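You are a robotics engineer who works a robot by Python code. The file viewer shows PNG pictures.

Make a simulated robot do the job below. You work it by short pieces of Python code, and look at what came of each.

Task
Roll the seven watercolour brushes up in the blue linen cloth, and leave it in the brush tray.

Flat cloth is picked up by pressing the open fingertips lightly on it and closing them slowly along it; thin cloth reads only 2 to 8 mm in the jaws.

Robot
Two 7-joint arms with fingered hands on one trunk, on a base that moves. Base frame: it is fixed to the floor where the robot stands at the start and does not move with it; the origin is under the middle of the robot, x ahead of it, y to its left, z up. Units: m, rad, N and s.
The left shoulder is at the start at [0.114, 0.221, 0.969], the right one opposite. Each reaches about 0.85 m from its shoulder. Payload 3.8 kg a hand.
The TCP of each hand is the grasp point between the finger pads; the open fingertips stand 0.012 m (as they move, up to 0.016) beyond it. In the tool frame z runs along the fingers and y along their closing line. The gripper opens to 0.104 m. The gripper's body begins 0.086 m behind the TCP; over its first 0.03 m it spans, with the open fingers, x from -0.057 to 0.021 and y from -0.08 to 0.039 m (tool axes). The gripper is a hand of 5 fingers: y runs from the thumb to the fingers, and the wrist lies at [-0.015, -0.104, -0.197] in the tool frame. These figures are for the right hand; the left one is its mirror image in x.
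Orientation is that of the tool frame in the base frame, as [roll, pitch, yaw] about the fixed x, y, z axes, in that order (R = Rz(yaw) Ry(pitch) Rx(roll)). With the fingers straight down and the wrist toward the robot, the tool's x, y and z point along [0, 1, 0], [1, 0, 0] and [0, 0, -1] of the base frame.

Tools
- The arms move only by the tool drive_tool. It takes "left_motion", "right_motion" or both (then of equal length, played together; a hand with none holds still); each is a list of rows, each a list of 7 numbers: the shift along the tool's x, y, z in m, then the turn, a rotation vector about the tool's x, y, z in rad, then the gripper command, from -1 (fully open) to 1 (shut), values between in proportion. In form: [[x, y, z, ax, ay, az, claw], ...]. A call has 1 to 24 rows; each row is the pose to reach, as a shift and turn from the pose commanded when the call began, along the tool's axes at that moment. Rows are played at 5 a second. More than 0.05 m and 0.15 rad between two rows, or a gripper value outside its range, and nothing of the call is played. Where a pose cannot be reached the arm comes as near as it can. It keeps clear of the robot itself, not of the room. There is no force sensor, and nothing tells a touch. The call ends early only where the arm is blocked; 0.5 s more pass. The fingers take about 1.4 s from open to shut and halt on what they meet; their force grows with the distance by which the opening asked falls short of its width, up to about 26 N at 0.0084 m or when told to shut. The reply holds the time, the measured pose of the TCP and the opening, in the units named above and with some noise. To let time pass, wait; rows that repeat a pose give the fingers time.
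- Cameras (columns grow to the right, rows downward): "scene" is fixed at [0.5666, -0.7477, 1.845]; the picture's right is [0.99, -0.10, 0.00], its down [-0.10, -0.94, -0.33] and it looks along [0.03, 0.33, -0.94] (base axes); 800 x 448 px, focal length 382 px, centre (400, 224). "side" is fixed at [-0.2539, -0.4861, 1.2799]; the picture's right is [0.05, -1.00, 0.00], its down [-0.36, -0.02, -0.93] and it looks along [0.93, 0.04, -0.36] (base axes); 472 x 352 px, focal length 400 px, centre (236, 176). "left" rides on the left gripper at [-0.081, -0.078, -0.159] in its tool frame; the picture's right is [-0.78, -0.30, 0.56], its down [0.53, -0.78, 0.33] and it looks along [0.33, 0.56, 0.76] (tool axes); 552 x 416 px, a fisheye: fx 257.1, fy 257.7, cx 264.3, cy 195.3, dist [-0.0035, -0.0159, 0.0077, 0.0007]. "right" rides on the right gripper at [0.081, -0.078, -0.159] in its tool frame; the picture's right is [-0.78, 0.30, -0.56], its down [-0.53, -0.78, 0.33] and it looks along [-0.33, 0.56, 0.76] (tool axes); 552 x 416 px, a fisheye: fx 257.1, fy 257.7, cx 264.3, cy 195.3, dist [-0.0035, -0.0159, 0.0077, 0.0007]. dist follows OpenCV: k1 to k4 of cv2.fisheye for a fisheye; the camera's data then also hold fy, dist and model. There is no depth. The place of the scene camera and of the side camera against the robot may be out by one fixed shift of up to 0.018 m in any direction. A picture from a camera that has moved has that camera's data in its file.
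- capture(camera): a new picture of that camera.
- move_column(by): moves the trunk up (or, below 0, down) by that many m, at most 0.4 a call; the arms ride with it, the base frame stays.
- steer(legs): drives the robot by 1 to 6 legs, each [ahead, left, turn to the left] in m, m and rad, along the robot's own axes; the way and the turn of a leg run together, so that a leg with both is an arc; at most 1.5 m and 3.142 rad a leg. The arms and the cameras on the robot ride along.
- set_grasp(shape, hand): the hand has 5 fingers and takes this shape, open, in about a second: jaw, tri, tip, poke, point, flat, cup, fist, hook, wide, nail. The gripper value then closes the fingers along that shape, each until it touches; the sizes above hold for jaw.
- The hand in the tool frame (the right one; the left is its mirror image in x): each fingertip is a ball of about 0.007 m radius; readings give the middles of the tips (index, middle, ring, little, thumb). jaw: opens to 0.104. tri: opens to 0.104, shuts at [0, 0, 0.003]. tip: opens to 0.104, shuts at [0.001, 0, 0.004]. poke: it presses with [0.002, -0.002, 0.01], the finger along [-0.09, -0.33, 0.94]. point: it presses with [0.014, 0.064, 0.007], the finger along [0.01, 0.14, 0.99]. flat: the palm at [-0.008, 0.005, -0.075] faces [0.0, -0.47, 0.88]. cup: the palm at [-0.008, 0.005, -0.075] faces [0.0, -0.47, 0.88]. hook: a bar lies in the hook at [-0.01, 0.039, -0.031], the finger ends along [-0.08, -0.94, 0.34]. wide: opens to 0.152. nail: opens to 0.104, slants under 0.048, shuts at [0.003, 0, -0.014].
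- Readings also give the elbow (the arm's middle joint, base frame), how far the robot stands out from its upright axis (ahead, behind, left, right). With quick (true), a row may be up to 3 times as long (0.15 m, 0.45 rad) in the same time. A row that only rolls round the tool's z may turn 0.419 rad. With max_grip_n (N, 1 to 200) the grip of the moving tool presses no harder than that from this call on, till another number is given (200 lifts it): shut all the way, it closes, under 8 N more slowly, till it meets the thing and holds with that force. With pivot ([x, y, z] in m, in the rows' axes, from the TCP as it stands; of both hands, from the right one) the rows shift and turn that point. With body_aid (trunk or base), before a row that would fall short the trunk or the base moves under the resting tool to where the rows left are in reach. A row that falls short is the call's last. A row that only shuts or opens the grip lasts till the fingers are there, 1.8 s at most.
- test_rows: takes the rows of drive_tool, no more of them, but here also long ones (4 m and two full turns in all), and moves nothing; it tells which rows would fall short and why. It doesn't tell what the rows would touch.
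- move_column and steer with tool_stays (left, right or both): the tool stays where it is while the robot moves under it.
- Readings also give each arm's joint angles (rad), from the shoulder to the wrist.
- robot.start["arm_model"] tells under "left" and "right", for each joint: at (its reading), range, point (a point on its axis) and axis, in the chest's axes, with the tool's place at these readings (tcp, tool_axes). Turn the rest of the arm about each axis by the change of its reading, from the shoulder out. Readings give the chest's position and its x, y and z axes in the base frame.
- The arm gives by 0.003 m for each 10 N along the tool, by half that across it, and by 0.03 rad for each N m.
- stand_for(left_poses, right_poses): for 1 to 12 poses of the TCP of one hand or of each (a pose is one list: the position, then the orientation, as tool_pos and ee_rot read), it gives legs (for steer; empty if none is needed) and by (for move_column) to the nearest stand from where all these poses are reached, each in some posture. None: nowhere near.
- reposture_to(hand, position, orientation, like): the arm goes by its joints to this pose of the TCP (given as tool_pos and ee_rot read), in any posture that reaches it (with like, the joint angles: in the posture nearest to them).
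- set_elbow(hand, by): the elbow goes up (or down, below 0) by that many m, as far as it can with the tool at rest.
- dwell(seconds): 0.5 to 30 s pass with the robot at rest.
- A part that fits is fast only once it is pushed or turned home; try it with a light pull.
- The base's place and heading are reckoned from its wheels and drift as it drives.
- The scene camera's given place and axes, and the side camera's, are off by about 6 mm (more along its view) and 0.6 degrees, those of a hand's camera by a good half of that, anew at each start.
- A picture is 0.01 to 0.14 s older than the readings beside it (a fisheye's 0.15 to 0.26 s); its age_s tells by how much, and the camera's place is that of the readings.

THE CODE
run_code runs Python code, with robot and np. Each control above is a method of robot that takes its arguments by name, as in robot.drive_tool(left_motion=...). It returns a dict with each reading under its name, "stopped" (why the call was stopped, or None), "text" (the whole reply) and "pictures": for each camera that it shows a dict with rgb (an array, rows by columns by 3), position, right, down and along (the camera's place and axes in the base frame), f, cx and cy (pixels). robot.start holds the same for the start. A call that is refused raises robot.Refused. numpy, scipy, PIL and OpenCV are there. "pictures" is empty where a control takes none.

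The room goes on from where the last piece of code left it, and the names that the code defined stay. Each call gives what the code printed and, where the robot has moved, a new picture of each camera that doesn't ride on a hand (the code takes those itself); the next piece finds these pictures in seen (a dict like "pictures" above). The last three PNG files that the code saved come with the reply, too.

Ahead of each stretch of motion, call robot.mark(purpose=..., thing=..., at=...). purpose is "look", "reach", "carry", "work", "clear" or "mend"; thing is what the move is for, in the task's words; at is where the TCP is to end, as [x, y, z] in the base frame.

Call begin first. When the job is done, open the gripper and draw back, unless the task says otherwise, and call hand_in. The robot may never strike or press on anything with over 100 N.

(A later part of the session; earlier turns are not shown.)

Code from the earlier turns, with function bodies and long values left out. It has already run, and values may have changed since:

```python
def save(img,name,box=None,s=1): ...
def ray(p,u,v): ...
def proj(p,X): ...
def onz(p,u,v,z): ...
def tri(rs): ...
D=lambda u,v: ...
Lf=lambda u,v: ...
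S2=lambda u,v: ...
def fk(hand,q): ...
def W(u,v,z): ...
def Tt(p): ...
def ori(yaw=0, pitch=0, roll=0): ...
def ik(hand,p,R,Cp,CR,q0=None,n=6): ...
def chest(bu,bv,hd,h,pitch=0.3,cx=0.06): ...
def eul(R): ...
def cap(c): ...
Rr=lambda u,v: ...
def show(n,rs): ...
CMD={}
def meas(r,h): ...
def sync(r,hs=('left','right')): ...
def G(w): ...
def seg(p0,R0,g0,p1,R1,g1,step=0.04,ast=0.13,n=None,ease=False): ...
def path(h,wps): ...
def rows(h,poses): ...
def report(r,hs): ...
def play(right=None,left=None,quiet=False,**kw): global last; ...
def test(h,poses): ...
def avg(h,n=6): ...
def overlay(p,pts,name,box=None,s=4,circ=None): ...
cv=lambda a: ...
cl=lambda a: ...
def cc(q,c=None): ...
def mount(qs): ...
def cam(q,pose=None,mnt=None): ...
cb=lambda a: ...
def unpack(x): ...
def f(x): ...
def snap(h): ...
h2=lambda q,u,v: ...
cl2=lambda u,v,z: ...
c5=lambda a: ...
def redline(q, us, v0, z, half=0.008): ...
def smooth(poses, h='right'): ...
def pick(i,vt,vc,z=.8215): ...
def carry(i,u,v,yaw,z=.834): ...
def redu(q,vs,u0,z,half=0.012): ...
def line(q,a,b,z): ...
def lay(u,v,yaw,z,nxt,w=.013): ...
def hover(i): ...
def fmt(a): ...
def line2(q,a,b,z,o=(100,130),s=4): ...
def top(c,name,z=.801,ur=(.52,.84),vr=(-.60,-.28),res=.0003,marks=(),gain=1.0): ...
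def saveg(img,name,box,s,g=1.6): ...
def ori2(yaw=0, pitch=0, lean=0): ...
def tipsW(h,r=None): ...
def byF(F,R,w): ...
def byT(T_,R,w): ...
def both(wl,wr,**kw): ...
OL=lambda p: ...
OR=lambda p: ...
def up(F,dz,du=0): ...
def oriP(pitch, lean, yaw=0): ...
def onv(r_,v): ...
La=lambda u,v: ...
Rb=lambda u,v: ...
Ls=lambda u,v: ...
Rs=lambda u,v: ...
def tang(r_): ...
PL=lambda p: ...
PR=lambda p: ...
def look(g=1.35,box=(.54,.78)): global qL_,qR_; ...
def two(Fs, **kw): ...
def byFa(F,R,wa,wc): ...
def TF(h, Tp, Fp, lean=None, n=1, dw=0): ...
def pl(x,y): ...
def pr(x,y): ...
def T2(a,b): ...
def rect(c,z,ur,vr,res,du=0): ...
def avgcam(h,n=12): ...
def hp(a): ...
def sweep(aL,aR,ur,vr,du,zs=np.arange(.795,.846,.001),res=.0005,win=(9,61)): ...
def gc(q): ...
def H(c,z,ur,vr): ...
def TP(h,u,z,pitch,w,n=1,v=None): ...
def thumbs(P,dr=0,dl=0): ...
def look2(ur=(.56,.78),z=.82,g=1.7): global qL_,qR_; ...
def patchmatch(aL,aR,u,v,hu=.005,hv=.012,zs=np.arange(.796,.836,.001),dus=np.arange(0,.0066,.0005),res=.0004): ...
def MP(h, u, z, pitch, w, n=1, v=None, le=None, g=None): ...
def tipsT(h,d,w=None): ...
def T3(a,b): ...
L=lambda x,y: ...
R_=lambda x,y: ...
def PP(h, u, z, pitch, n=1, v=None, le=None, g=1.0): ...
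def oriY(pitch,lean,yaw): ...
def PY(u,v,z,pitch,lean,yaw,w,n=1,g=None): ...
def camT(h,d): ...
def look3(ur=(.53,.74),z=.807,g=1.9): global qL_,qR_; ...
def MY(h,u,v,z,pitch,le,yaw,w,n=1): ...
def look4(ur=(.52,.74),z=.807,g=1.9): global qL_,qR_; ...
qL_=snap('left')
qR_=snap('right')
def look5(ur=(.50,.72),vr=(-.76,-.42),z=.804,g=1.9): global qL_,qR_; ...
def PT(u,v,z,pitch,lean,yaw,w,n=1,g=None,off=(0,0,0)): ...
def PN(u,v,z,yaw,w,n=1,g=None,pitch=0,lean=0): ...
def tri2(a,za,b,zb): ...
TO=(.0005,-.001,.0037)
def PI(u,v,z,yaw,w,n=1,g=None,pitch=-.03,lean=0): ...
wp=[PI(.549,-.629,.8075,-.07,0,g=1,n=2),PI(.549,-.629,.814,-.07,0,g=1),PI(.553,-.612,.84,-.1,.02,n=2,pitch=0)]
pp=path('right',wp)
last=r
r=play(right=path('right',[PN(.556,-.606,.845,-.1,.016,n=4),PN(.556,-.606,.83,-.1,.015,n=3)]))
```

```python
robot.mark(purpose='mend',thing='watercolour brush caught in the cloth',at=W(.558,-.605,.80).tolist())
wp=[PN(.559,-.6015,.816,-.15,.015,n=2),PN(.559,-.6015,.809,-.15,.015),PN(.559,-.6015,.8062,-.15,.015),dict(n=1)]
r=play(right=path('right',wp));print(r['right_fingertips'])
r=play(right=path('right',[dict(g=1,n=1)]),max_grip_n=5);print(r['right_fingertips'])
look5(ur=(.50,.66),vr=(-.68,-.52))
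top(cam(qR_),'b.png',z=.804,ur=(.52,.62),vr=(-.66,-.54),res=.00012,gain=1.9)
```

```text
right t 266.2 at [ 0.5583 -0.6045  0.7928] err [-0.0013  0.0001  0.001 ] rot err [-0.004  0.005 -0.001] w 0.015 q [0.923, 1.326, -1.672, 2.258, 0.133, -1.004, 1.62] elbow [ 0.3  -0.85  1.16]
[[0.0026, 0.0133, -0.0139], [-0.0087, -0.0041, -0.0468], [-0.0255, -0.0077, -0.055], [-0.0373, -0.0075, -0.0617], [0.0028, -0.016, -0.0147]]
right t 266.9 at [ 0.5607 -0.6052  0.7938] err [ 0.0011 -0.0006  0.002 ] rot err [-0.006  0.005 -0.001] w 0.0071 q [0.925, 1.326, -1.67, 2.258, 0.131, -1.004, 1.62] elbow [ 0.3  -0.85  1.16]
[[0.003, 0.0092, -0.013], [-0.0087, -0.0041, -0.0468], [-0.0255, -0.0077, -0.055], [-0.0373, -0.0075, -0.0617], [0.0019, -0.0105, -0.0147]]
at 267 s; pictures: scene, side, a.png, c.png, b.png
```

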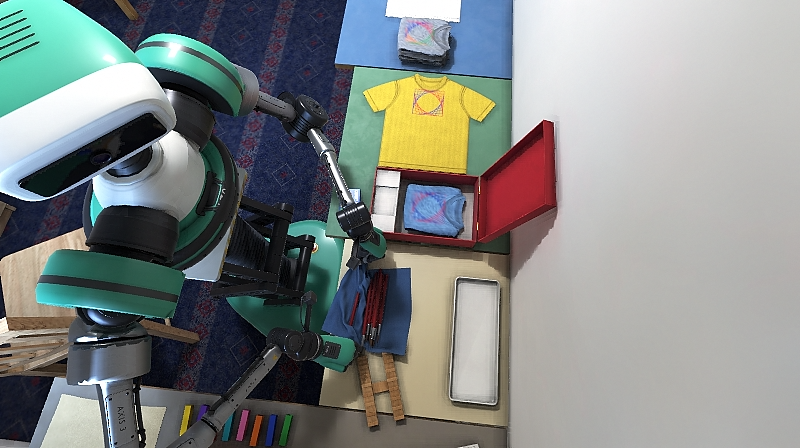

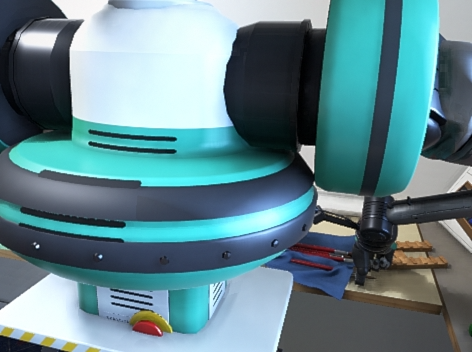

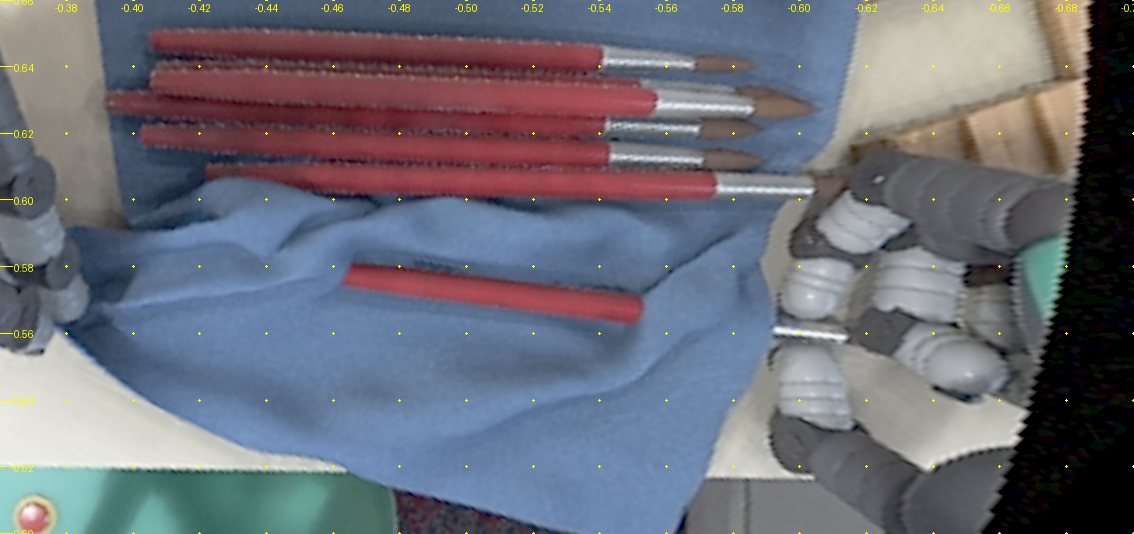

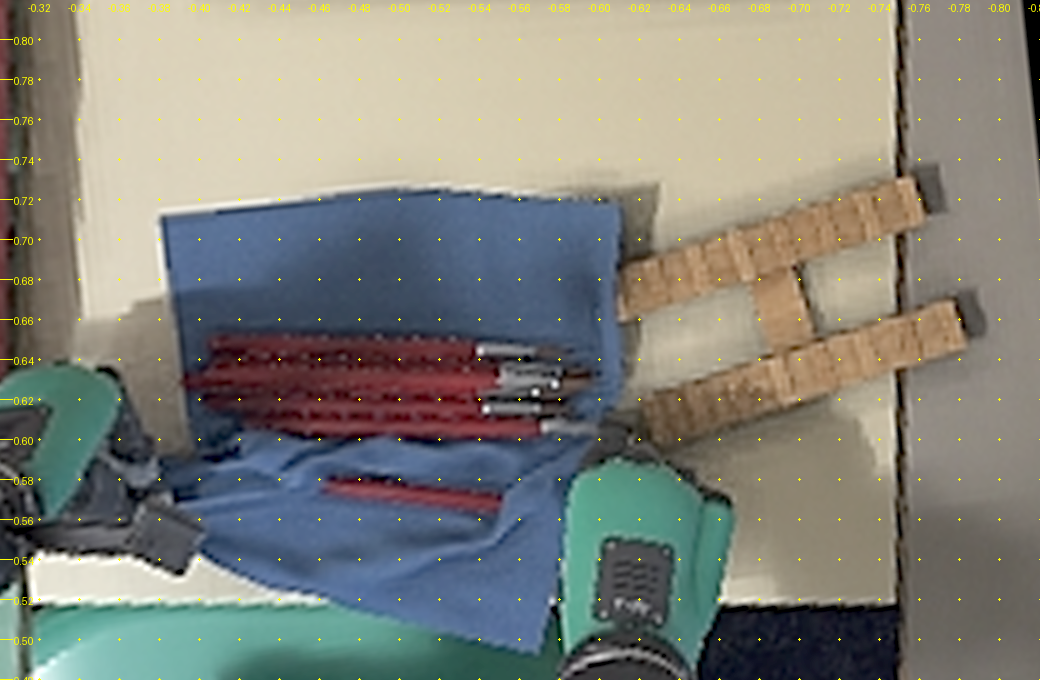

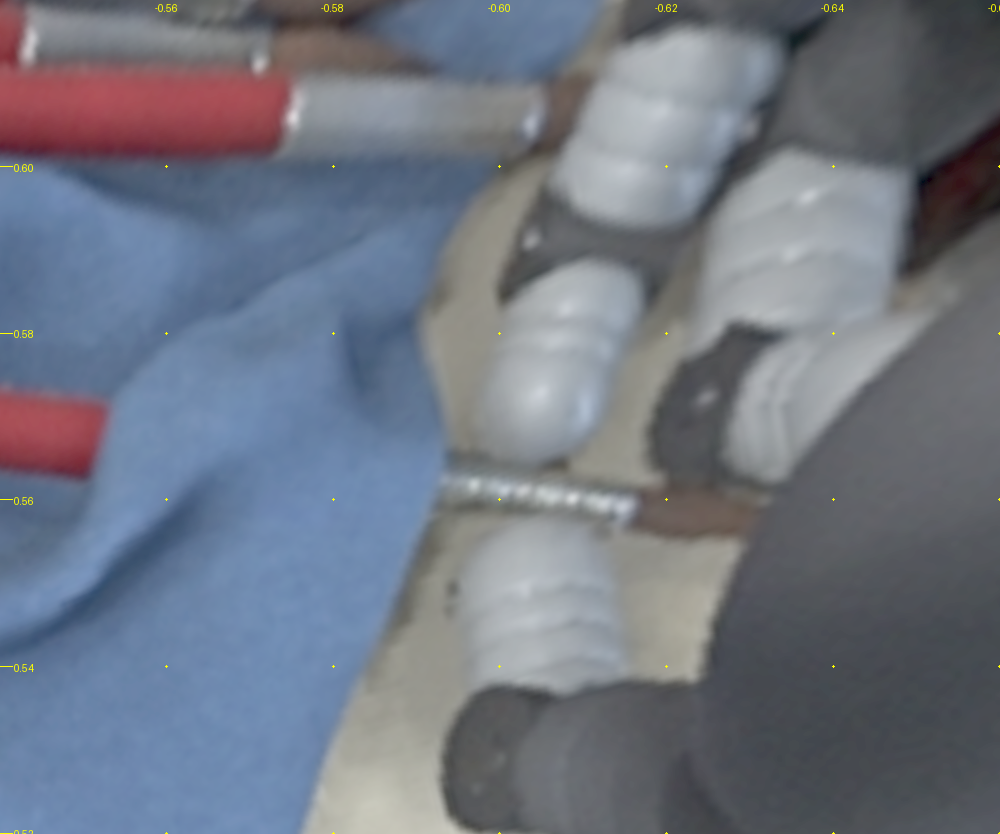

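```python
robot.mark(purpose='mend',thing='watercolour brush caught in the cloth',at=W(.556,-.635,.805).tolist())
r=play(right=path('right',[PN(.559,-.6015,.811,-.15,0,g=1),PN(.559,-.603,.817,-.15,0,g=1)]),max_grip_n=9);print(r['right_fingertips'])
r=play(right=path('right',[PN(.5555,-.632,.819,-.15,0,g=1,n=5)]));print(r['right_fingertips'])
look5(ur=(.50,.66),vr=(-.72,-.42))
```

```text
right t 267.9 at [ 0.5596 -0.6068  0.8025] err [ 0.     -0.0007 -0.0001] rot err [-0.002  0.004 -0.001] w 0.0048 q [0.935, 1.349, -1.658, 2.288, 0.161, -1.014, 1.597] elbow [ 0.3  -0.85  1.16]
[[0.0039, 0.0073, -0.0147], [-0.0089, -0.0036, -0.0559], [-0.0251, -0.0083, -0.062], [-0.0359, -0.0082, -0.0674], [0.0028, -0.01, -0.0156]]
right t 269.4 at [ 0.5554 -0.6354  0.8051] err [-0.0006 -0.0003  0.0005] rot err [-0.002  0.004 -0.001] w 0.0027 q [0.927, 1.442, -1.649, 2.283, 0.171, -0.92, 1.569] elbow [ 0.28 -0.86  1.18]
[[0.004, 0.0067, -0.013], [-0.0087, -0.0027, -0.058], [-0.0255, -0.0054, -0.066], [-0.0361, -0.005, -0.0706], [0.0028, -0.01, -0.0156]]
at 270 s; pictures: scene, side, a.png, b.png, c.png
```

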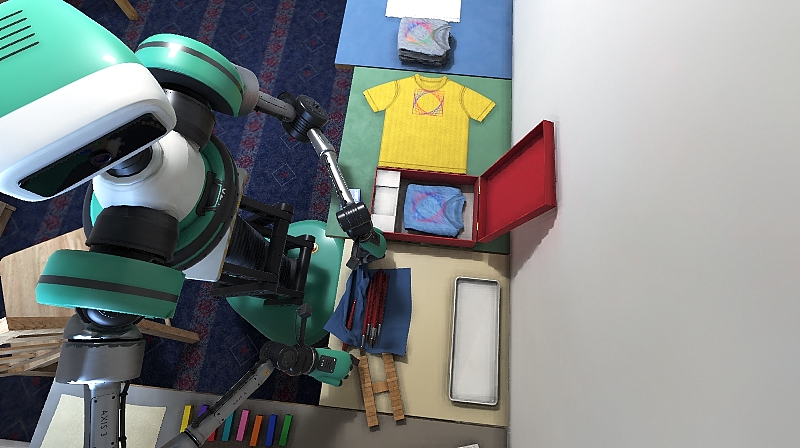

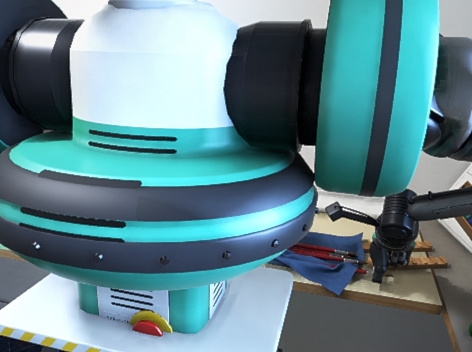

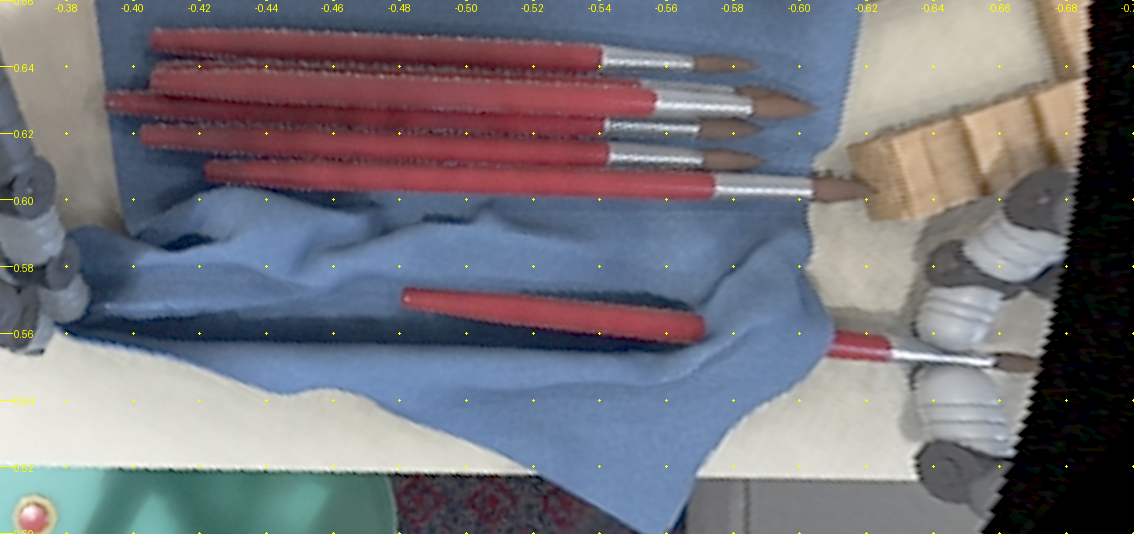

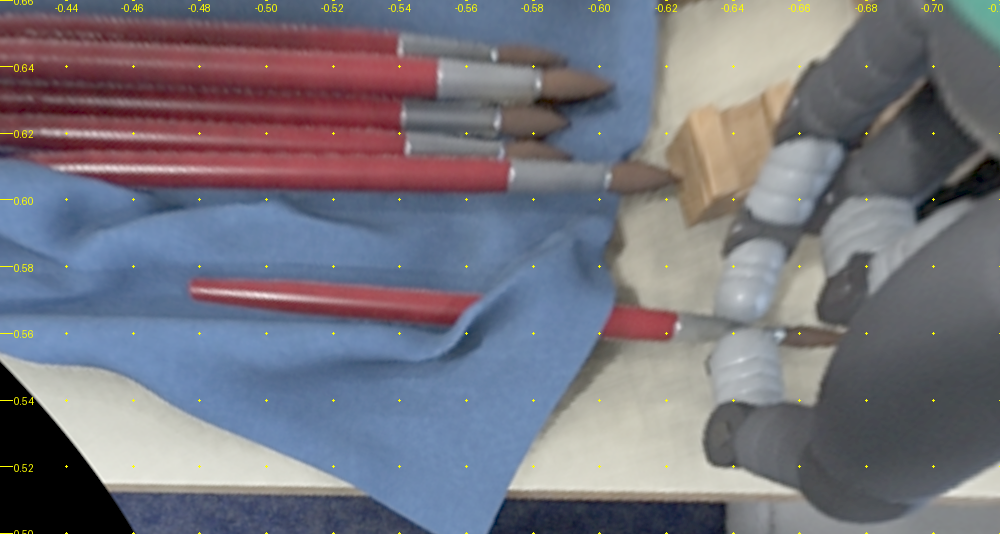

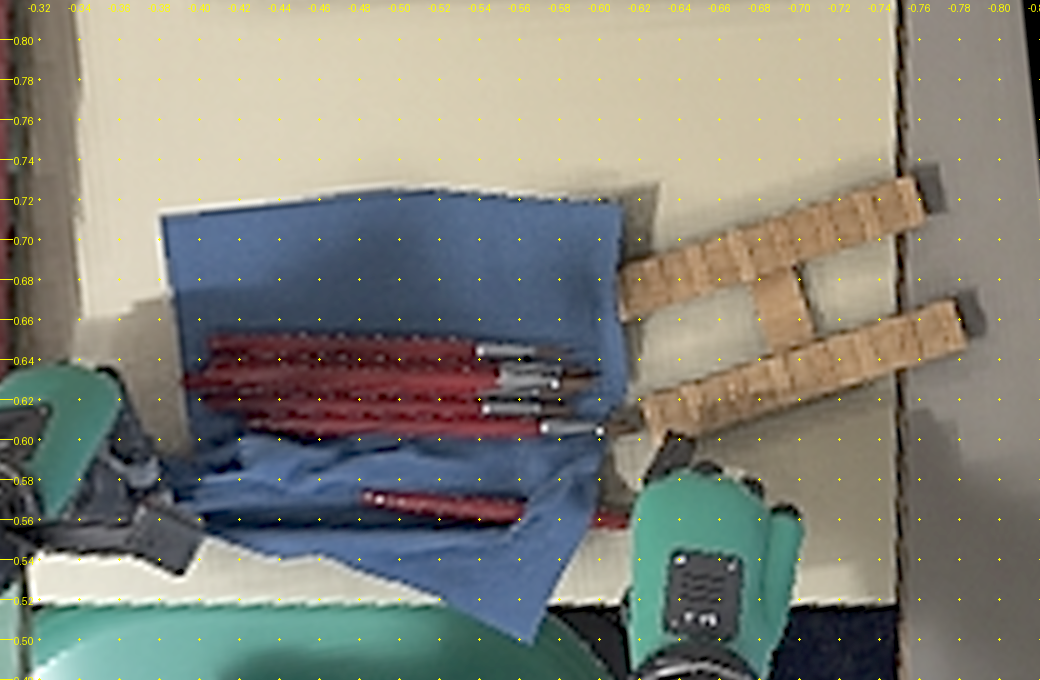

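```python
robot.mark(purpose='mend',thing='watercolour brush caught in the cloth',at=W(.551,-.695,.805).tolist())
r=play(right=path('right',[PN(.551,-.692,.818,-.12,0,g=1,n=8)]));print(r['right_fingertips'])
look5(ur=(.50,.66),vr=(-.76,-.46))
```

```text
right t 272.0 at [ 0.5519 -0.6981  0.8037] err [ 0.0002 -0.003   0.0001] rot err [-0.003  0.003  0.003] w 0.0028 q [0.908, 1.592, -1.637, 2.213, 0.199, -0.689, 1.489] elbow [ 0.24 -0.86  1.2 ]
[[0.0053, 0.0069, -0.0141], [-0.0087, -0.0027, -0.058], [-0.0255, -0.0054, -0.066], [-0.0361, -0.005, -0.0706], [0.0034, -0.0106, -0.0156]]
at 274 s; pictures: scene, side, a.png, b.png, c.png
```

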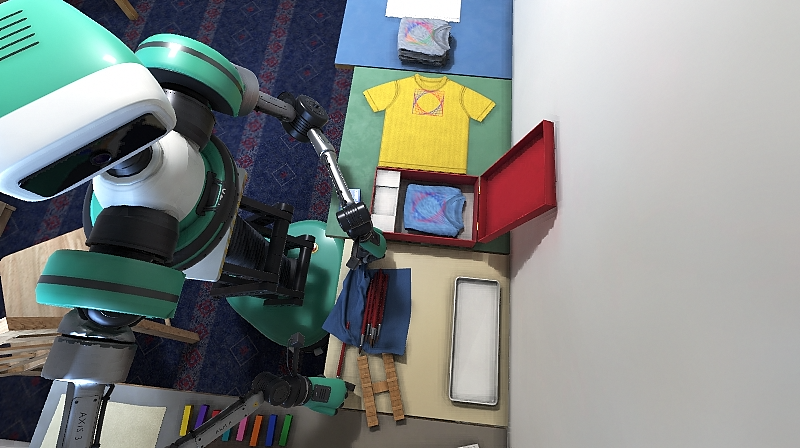

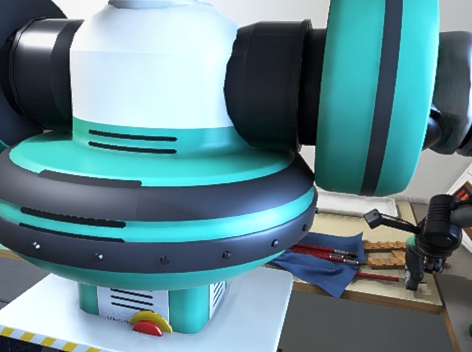

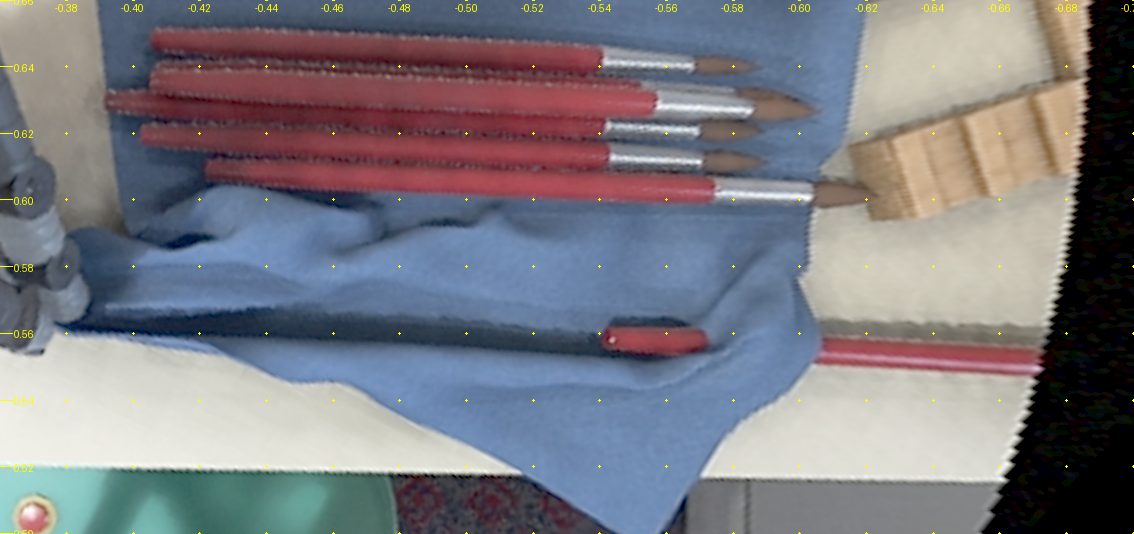

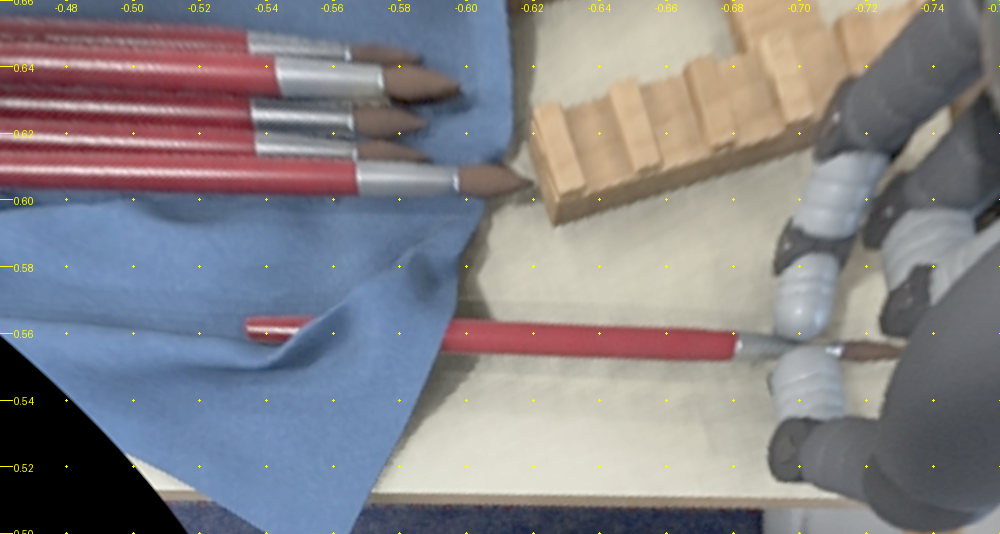

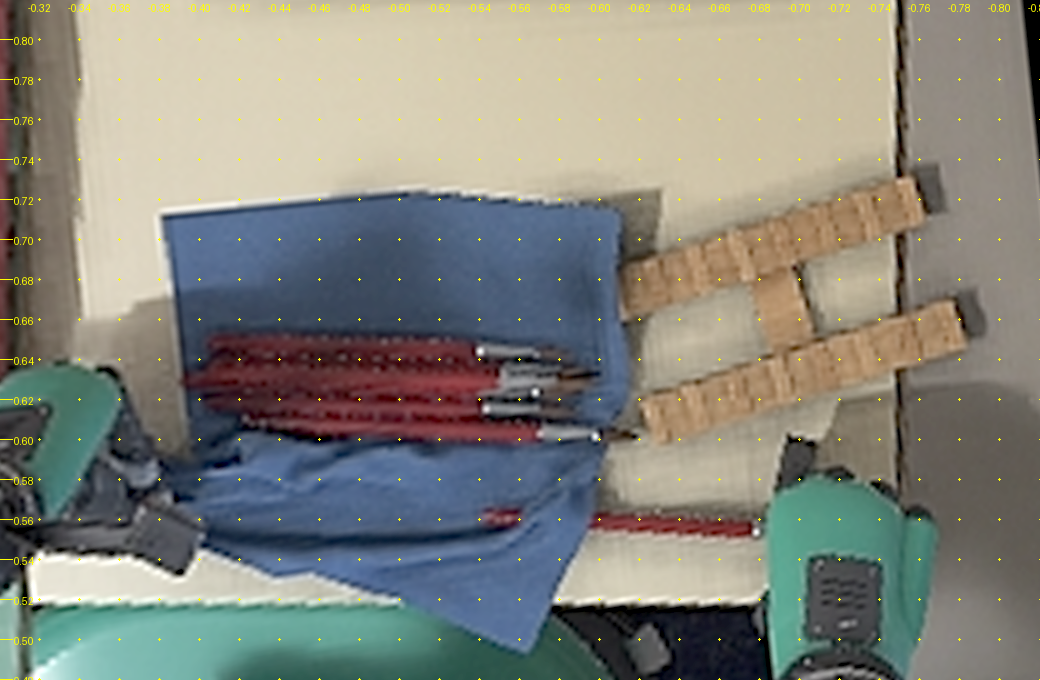

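```python
robot.mark(purpose='mend',thing='watercolour brush caught in the cloth',at=W(.549,-.77,.805).tolist())
pp=path('right',[PN(.549,-.768,.818,-.10,0,g=1,n=9)]);test('right',pp)
r=play(right=pp);print(r['right_fingertips'])
look5(ur=(.50,.66),vr=(-.82,-.52))
```

```text
every row is in reach
right fingertips at the last pose, as now bent (base frame): [[0.386, -0.866, 0.818], [0.373, -0.876, 0.862], [0.366, -0.89, 0.87], [0.363, -0.902, 0.874], [0.37, -0.862, 0.819]]
right t 276.1 at [ 0.5481 -0.7707  0.8032] err [-0.0016  0.0004 -0.0004] rot err [-0.004  0.006  0.003] w 0.0025 q [0.876, 1.702, -1.607, 2.075, 0.295, -0.435, 1.358] elbow [ 0.22 -0.86  1.23]
[[0.0038, 0.0074, -0.0139], [-0.0087, -0.0027, -0.058], [-0.0255, -0.0054, -0.066], [-0.0361, -0.005, -0.0706], [0.0034, -0.0106, -0.0156]]
at 278 s; pictures: scene, side, a.png, b.png, c.png
```

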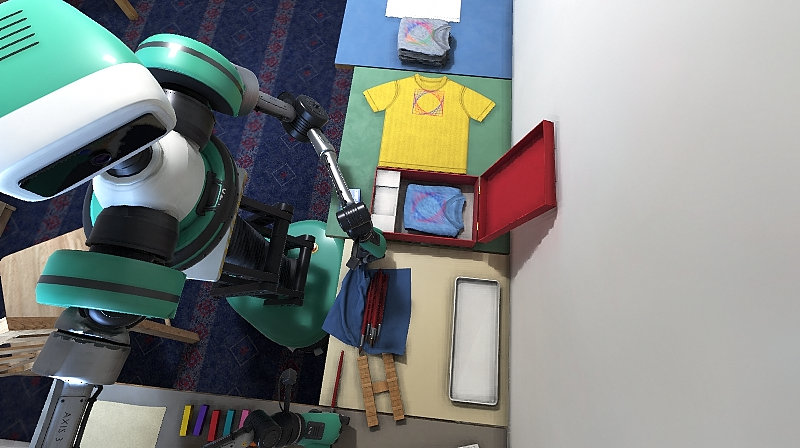

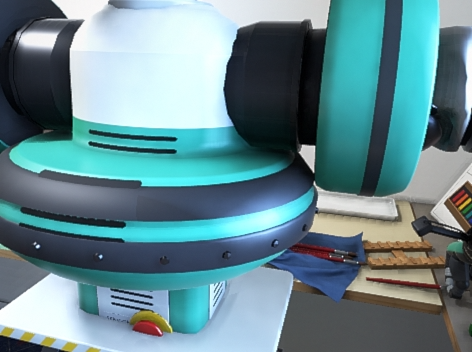

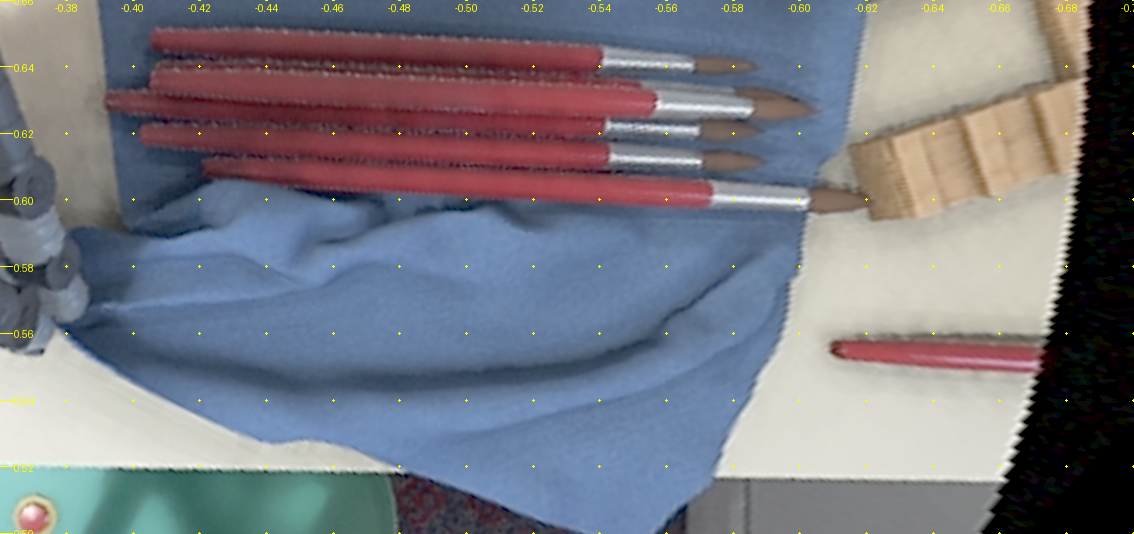

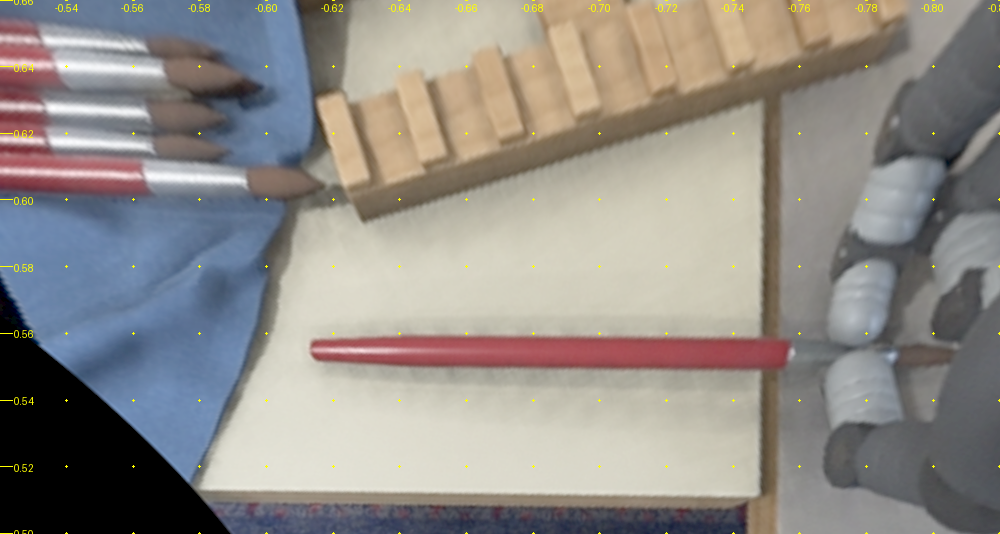

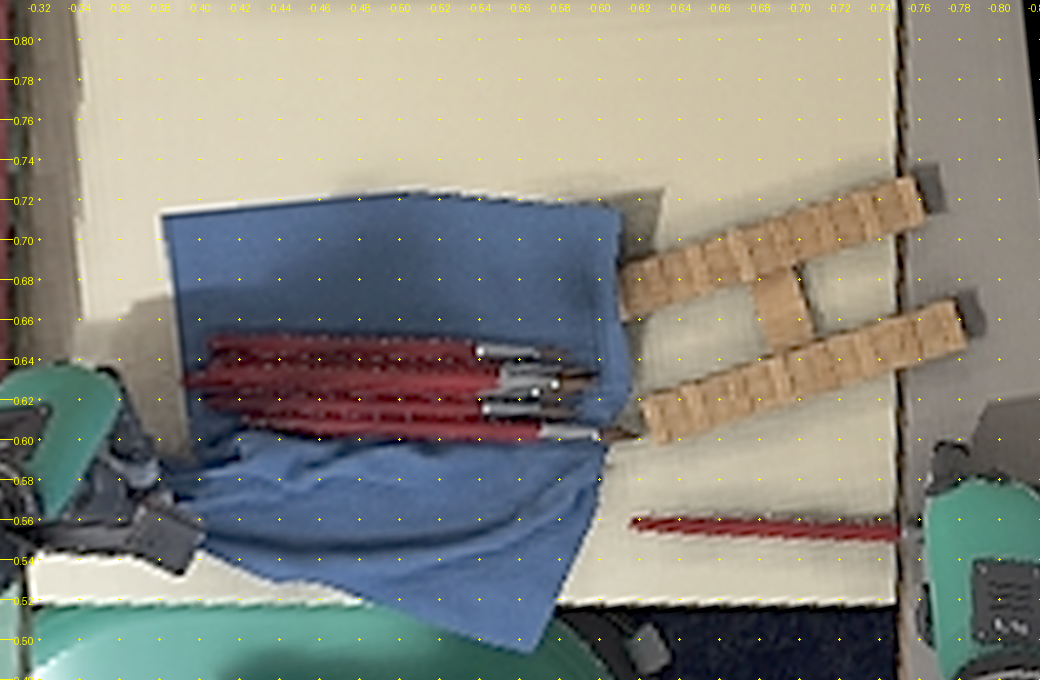

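```python
robot.mark(purpose='mend',thing='freed watercolour brush',at=W(.552,-.76,.835).tolist())
pp=path('right',[PN(.551,-.766,.830,-.10,0,g=1,n=2,lean=.05),PN(.555,-.762,.848,-.10,0,g=1,n=2,lean=.12)]);test('right',pp)
r=play(right=pp);print(r['right_fingertips'])
look5(ur=(.50,.66),vr=(-.82,-.52))
```

```text
every row is in reach
right fingertips at the last pose, as now bent (base frame): [[0.394, -0.862, 0.848], [0.379, -0.876, 0.89], [0.372, -0.892, 0.896], [0.368, -0.903, 0.898], [0.377, -0.858, 0.849]]
right t 279.2 at [ 0.5544 -0.7649  0.8323] err [-0.0014 -0.0015 -0.001 ] rot err [0.004 0.004 0.002] w 0.0024 q [0.822, 1.77, -1.489, 2.087, 0.614, -0.319, 1.143] elbow [ 0.21 -0.86  1.24]
[[0.0038, 0.0074, -0.0139], [-0.0087, -0.0027, -0.058], [-0.0255, -0.0054, -0.066], [-0.0361, -0.005, -0.0706], [0.0034, -0.0106, -0.0156]]
at 281 s; pictures: scene, side, a.png, b.png, c.png
```

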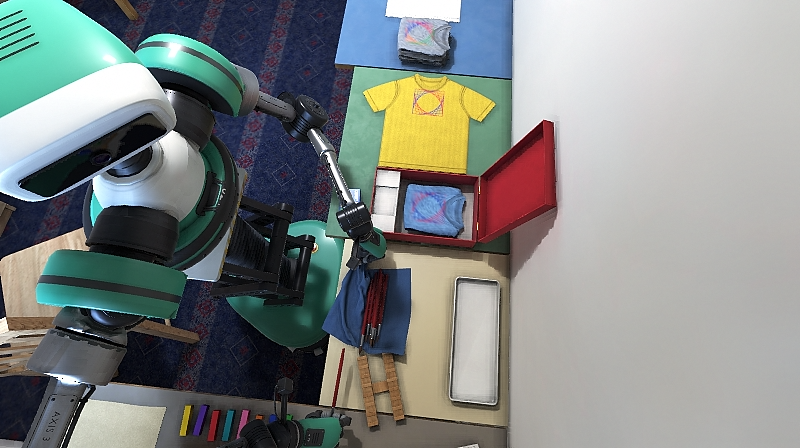

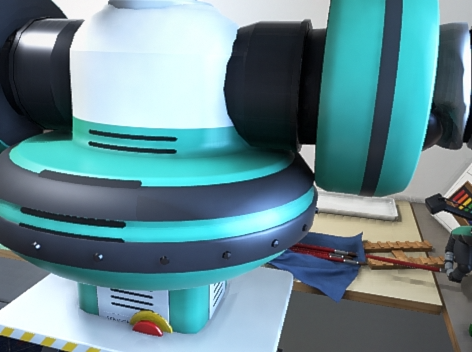

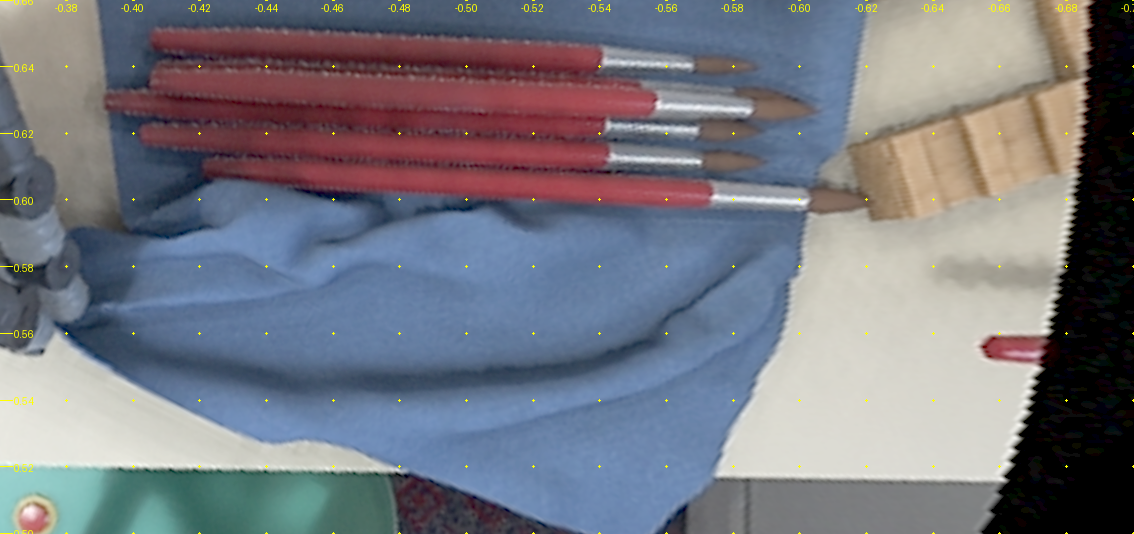

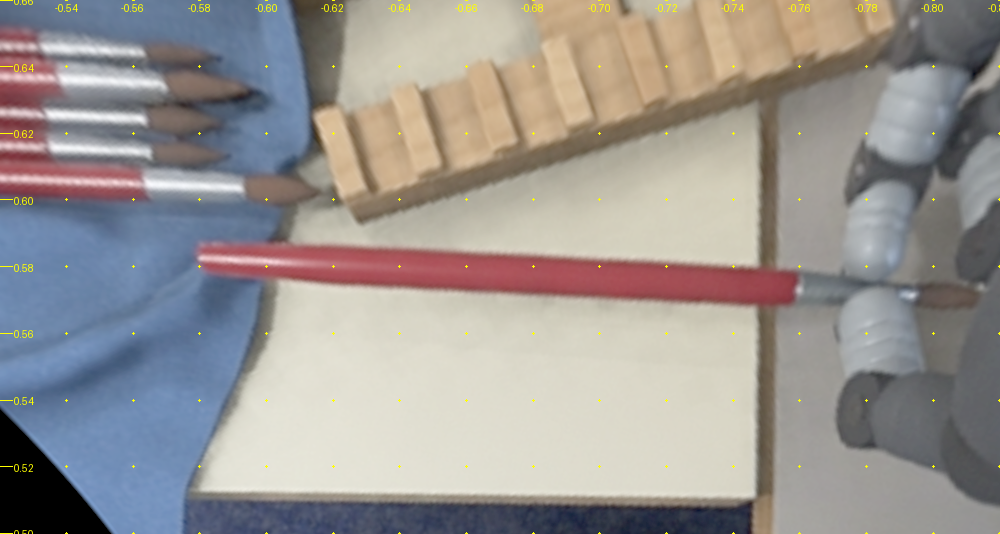

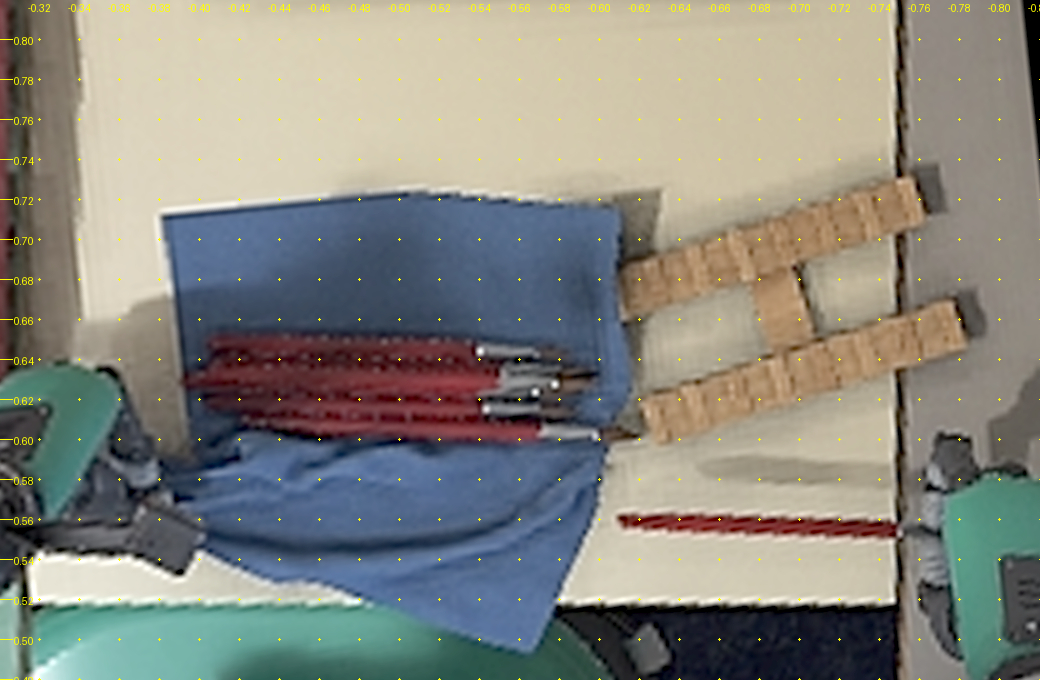

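```python
def tri2(a,za,b,zb):
    pL=Tt(cam(qL_)['position']);pR=Tt(cam(qR_)['position'])
    d1=np.array([*a,za])-pL;d2=np.array([*b,zb])-pR
    A=np.stack([d1,-d2],1);t=np.linalg.lstsq(A,pR-pL,rcond=None)[0]
    return (pL+t[0]*d1).round(4),(pR+t[1]*d2).round(4)
b1,b2=tri2((.555,-.6545),.804,(.583,-.5795),.804);print(b1,b2)
p,R=meas(last,'right');pin=Tt(p+R@np.array([.0036,-.0016,-.0147]));print(pin)
butt_tool=R.T@(W(*b2)-p);print(butt_tool)
print(b2-pin)
for h in ('left','right'): print(h,Tt(cam(qL_ if h=='left' else qR_)['position']))
```

```text
[ 0.5614 -0.605   0.8478] [ 0.5618 -0.6052  0.8479]
[ 0.5531 -0.763   0.8473]
[ 0.1603 -0.0089  0.0043]
[0.0087 0.1578 0.0006]
left [ 0.5841 -0.4295  1.0032]
right [ 0.4885 -0.6939  0.9998]
at 281 s; pictures: none, as the robot has not moved
```

```python
robot.mark(purpose='mend',thing='freed watercolour brush',at=W(.617,-.571,.815).tolist())
pp=path('right',[PN(.575,-.69,.852,-.10,0,g=1,n=3,lean=.12),PN(.608,-.595,.85,-.09,0,g=1,n=4,lean=.11),PN(.6175,-.567,.838,-.089,0,g=1,n=3,lean=.07)]);test('right',pp)
r=play(right=pp);print(r['right_fingertips'])
look5(ur=(.54,.70),vr=(-.68,-.38),z=.81)
```

```text
every row is in reach
right fingertips at the last pose, as now bent (base frame): [[0.495, -0.683, 0.838], [0.481, -0.696, 0.881], [0.474, -0.711, 0.888], [0.47, -0.723, 0.891], [0.479, -0.679, 0.839]]
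right t 283.3 at [ 0.6181 -0.5682  0.8224] err [-0.0002  0.0009 -0.001 ] rot err [-0.002  0.006 -0.   ] w 0.0028 q [0.969, 1.216, -1.525, 2.173, 0.354, -0.97, 1.454] elbow [ 0.33 -0.84  1.14]
[[0.0047, 0.0063, -0.0142], [-0.0087, -0.0027, -0.058], [-0.0255, -0.0054, -0.066], [-0.0361, -0.005, -0.0706], [0.0042, -0.0102, -0.0162]]
at 284 s; pictures: scene, side, a.png, b.png, c.png
```

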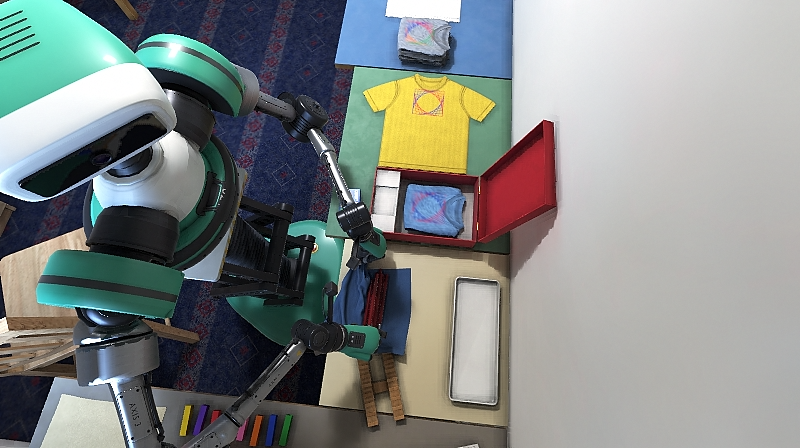

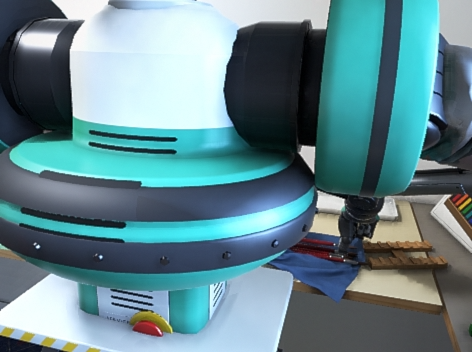

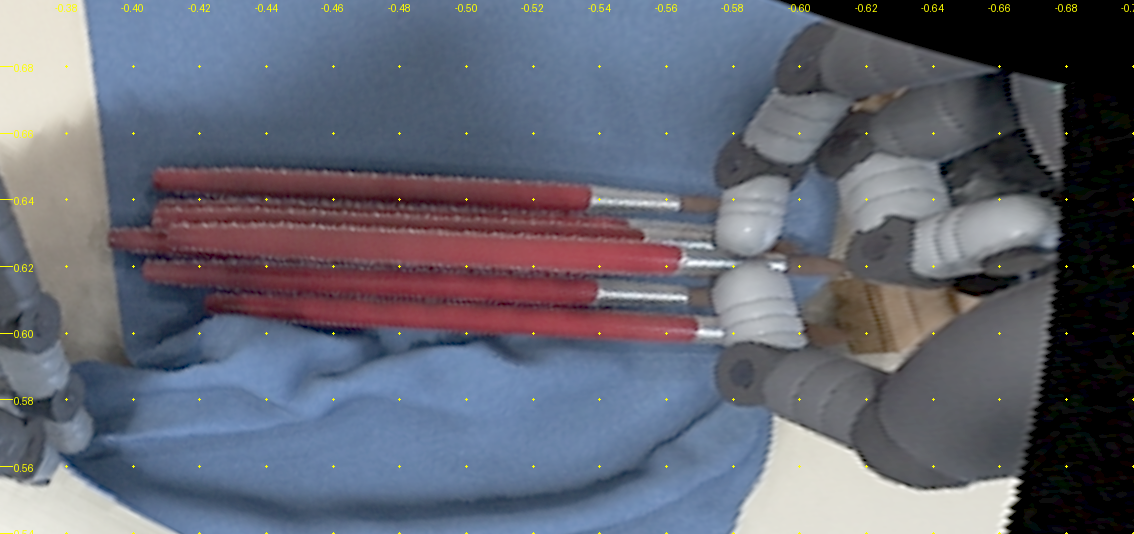

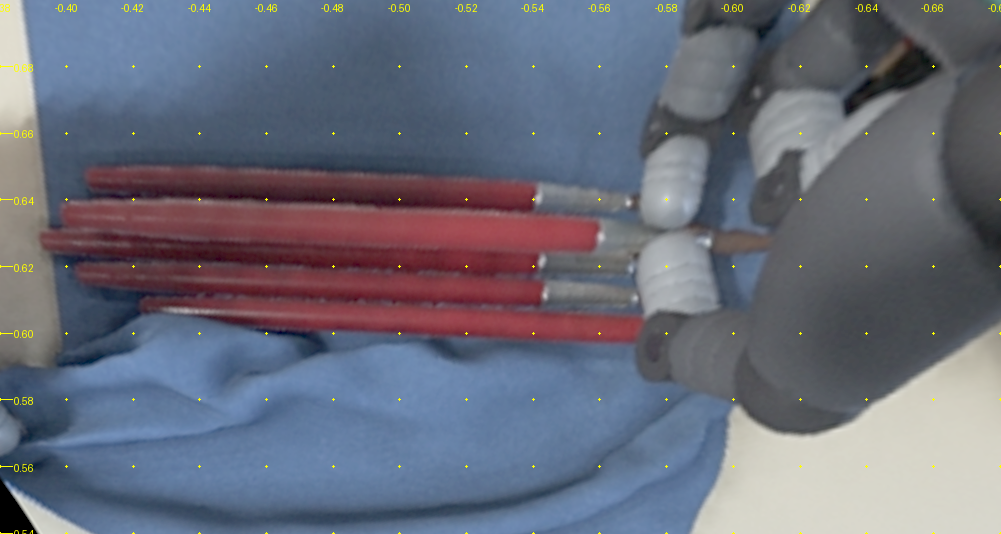

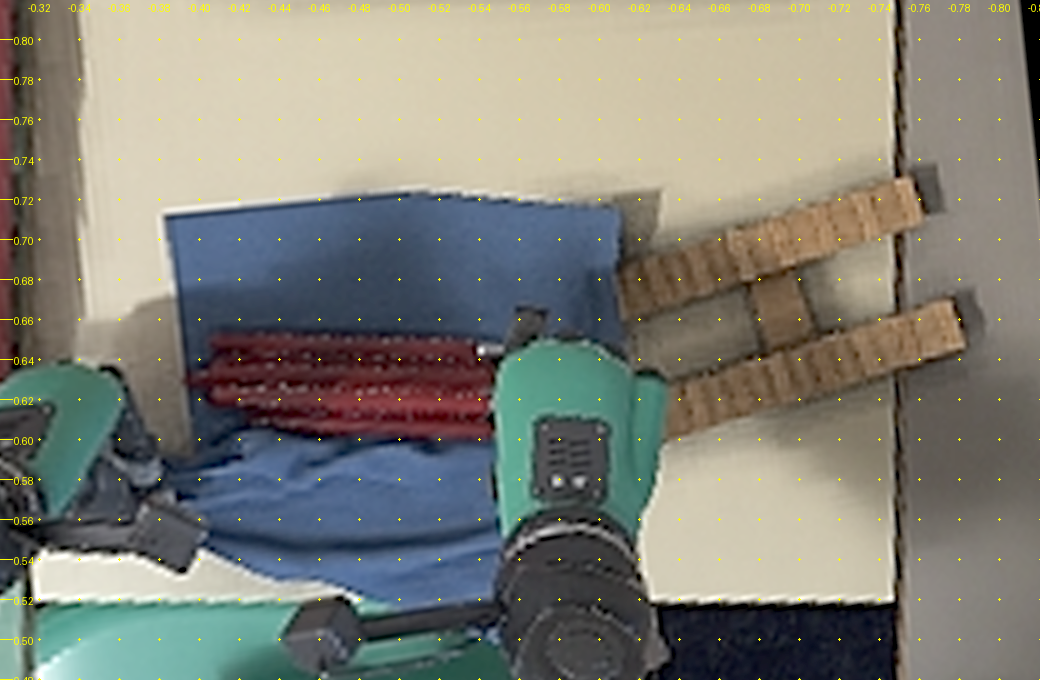

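```python
pp=path('right',[PN(.617,-.569,.831,-.089,0,g=1,n=2,lean=.04),PN(.617,-.570,.8275,-.089,0,g=1,n=1,lean=.02),dict(n=1),PN(.617,-.570,.8275,-.089,.018,n=3,lean=.02)])
r=play(right=pp);print(r['right_fingertips'])
look5(ur=(.54,.70),vr=(-.68,-.38),z=.81)
```

```text
right t 286.5 at [ 0.6178 -0.5736  0.8125] err [ 0.     -0.0008 -0.0005] rot err [-0.003 -0.     0.002] w 0.0186 q [0.956, 1.185, -1.536, 2.15, 0.318, -1.018, 1.445] elbow [ 0.33 -0.83  1.13]
[[0.003, 0.0167, -0.0138], [-0.0089, -0.0042, -0.0479], [-0.0252, -0.0068, -0.059], [-0.0362, -0.008, -0.062], [0.0033, -0.0164, -0.0147]]
at 288 s; pictures: scene, side, a.png, b.png, c.png
```

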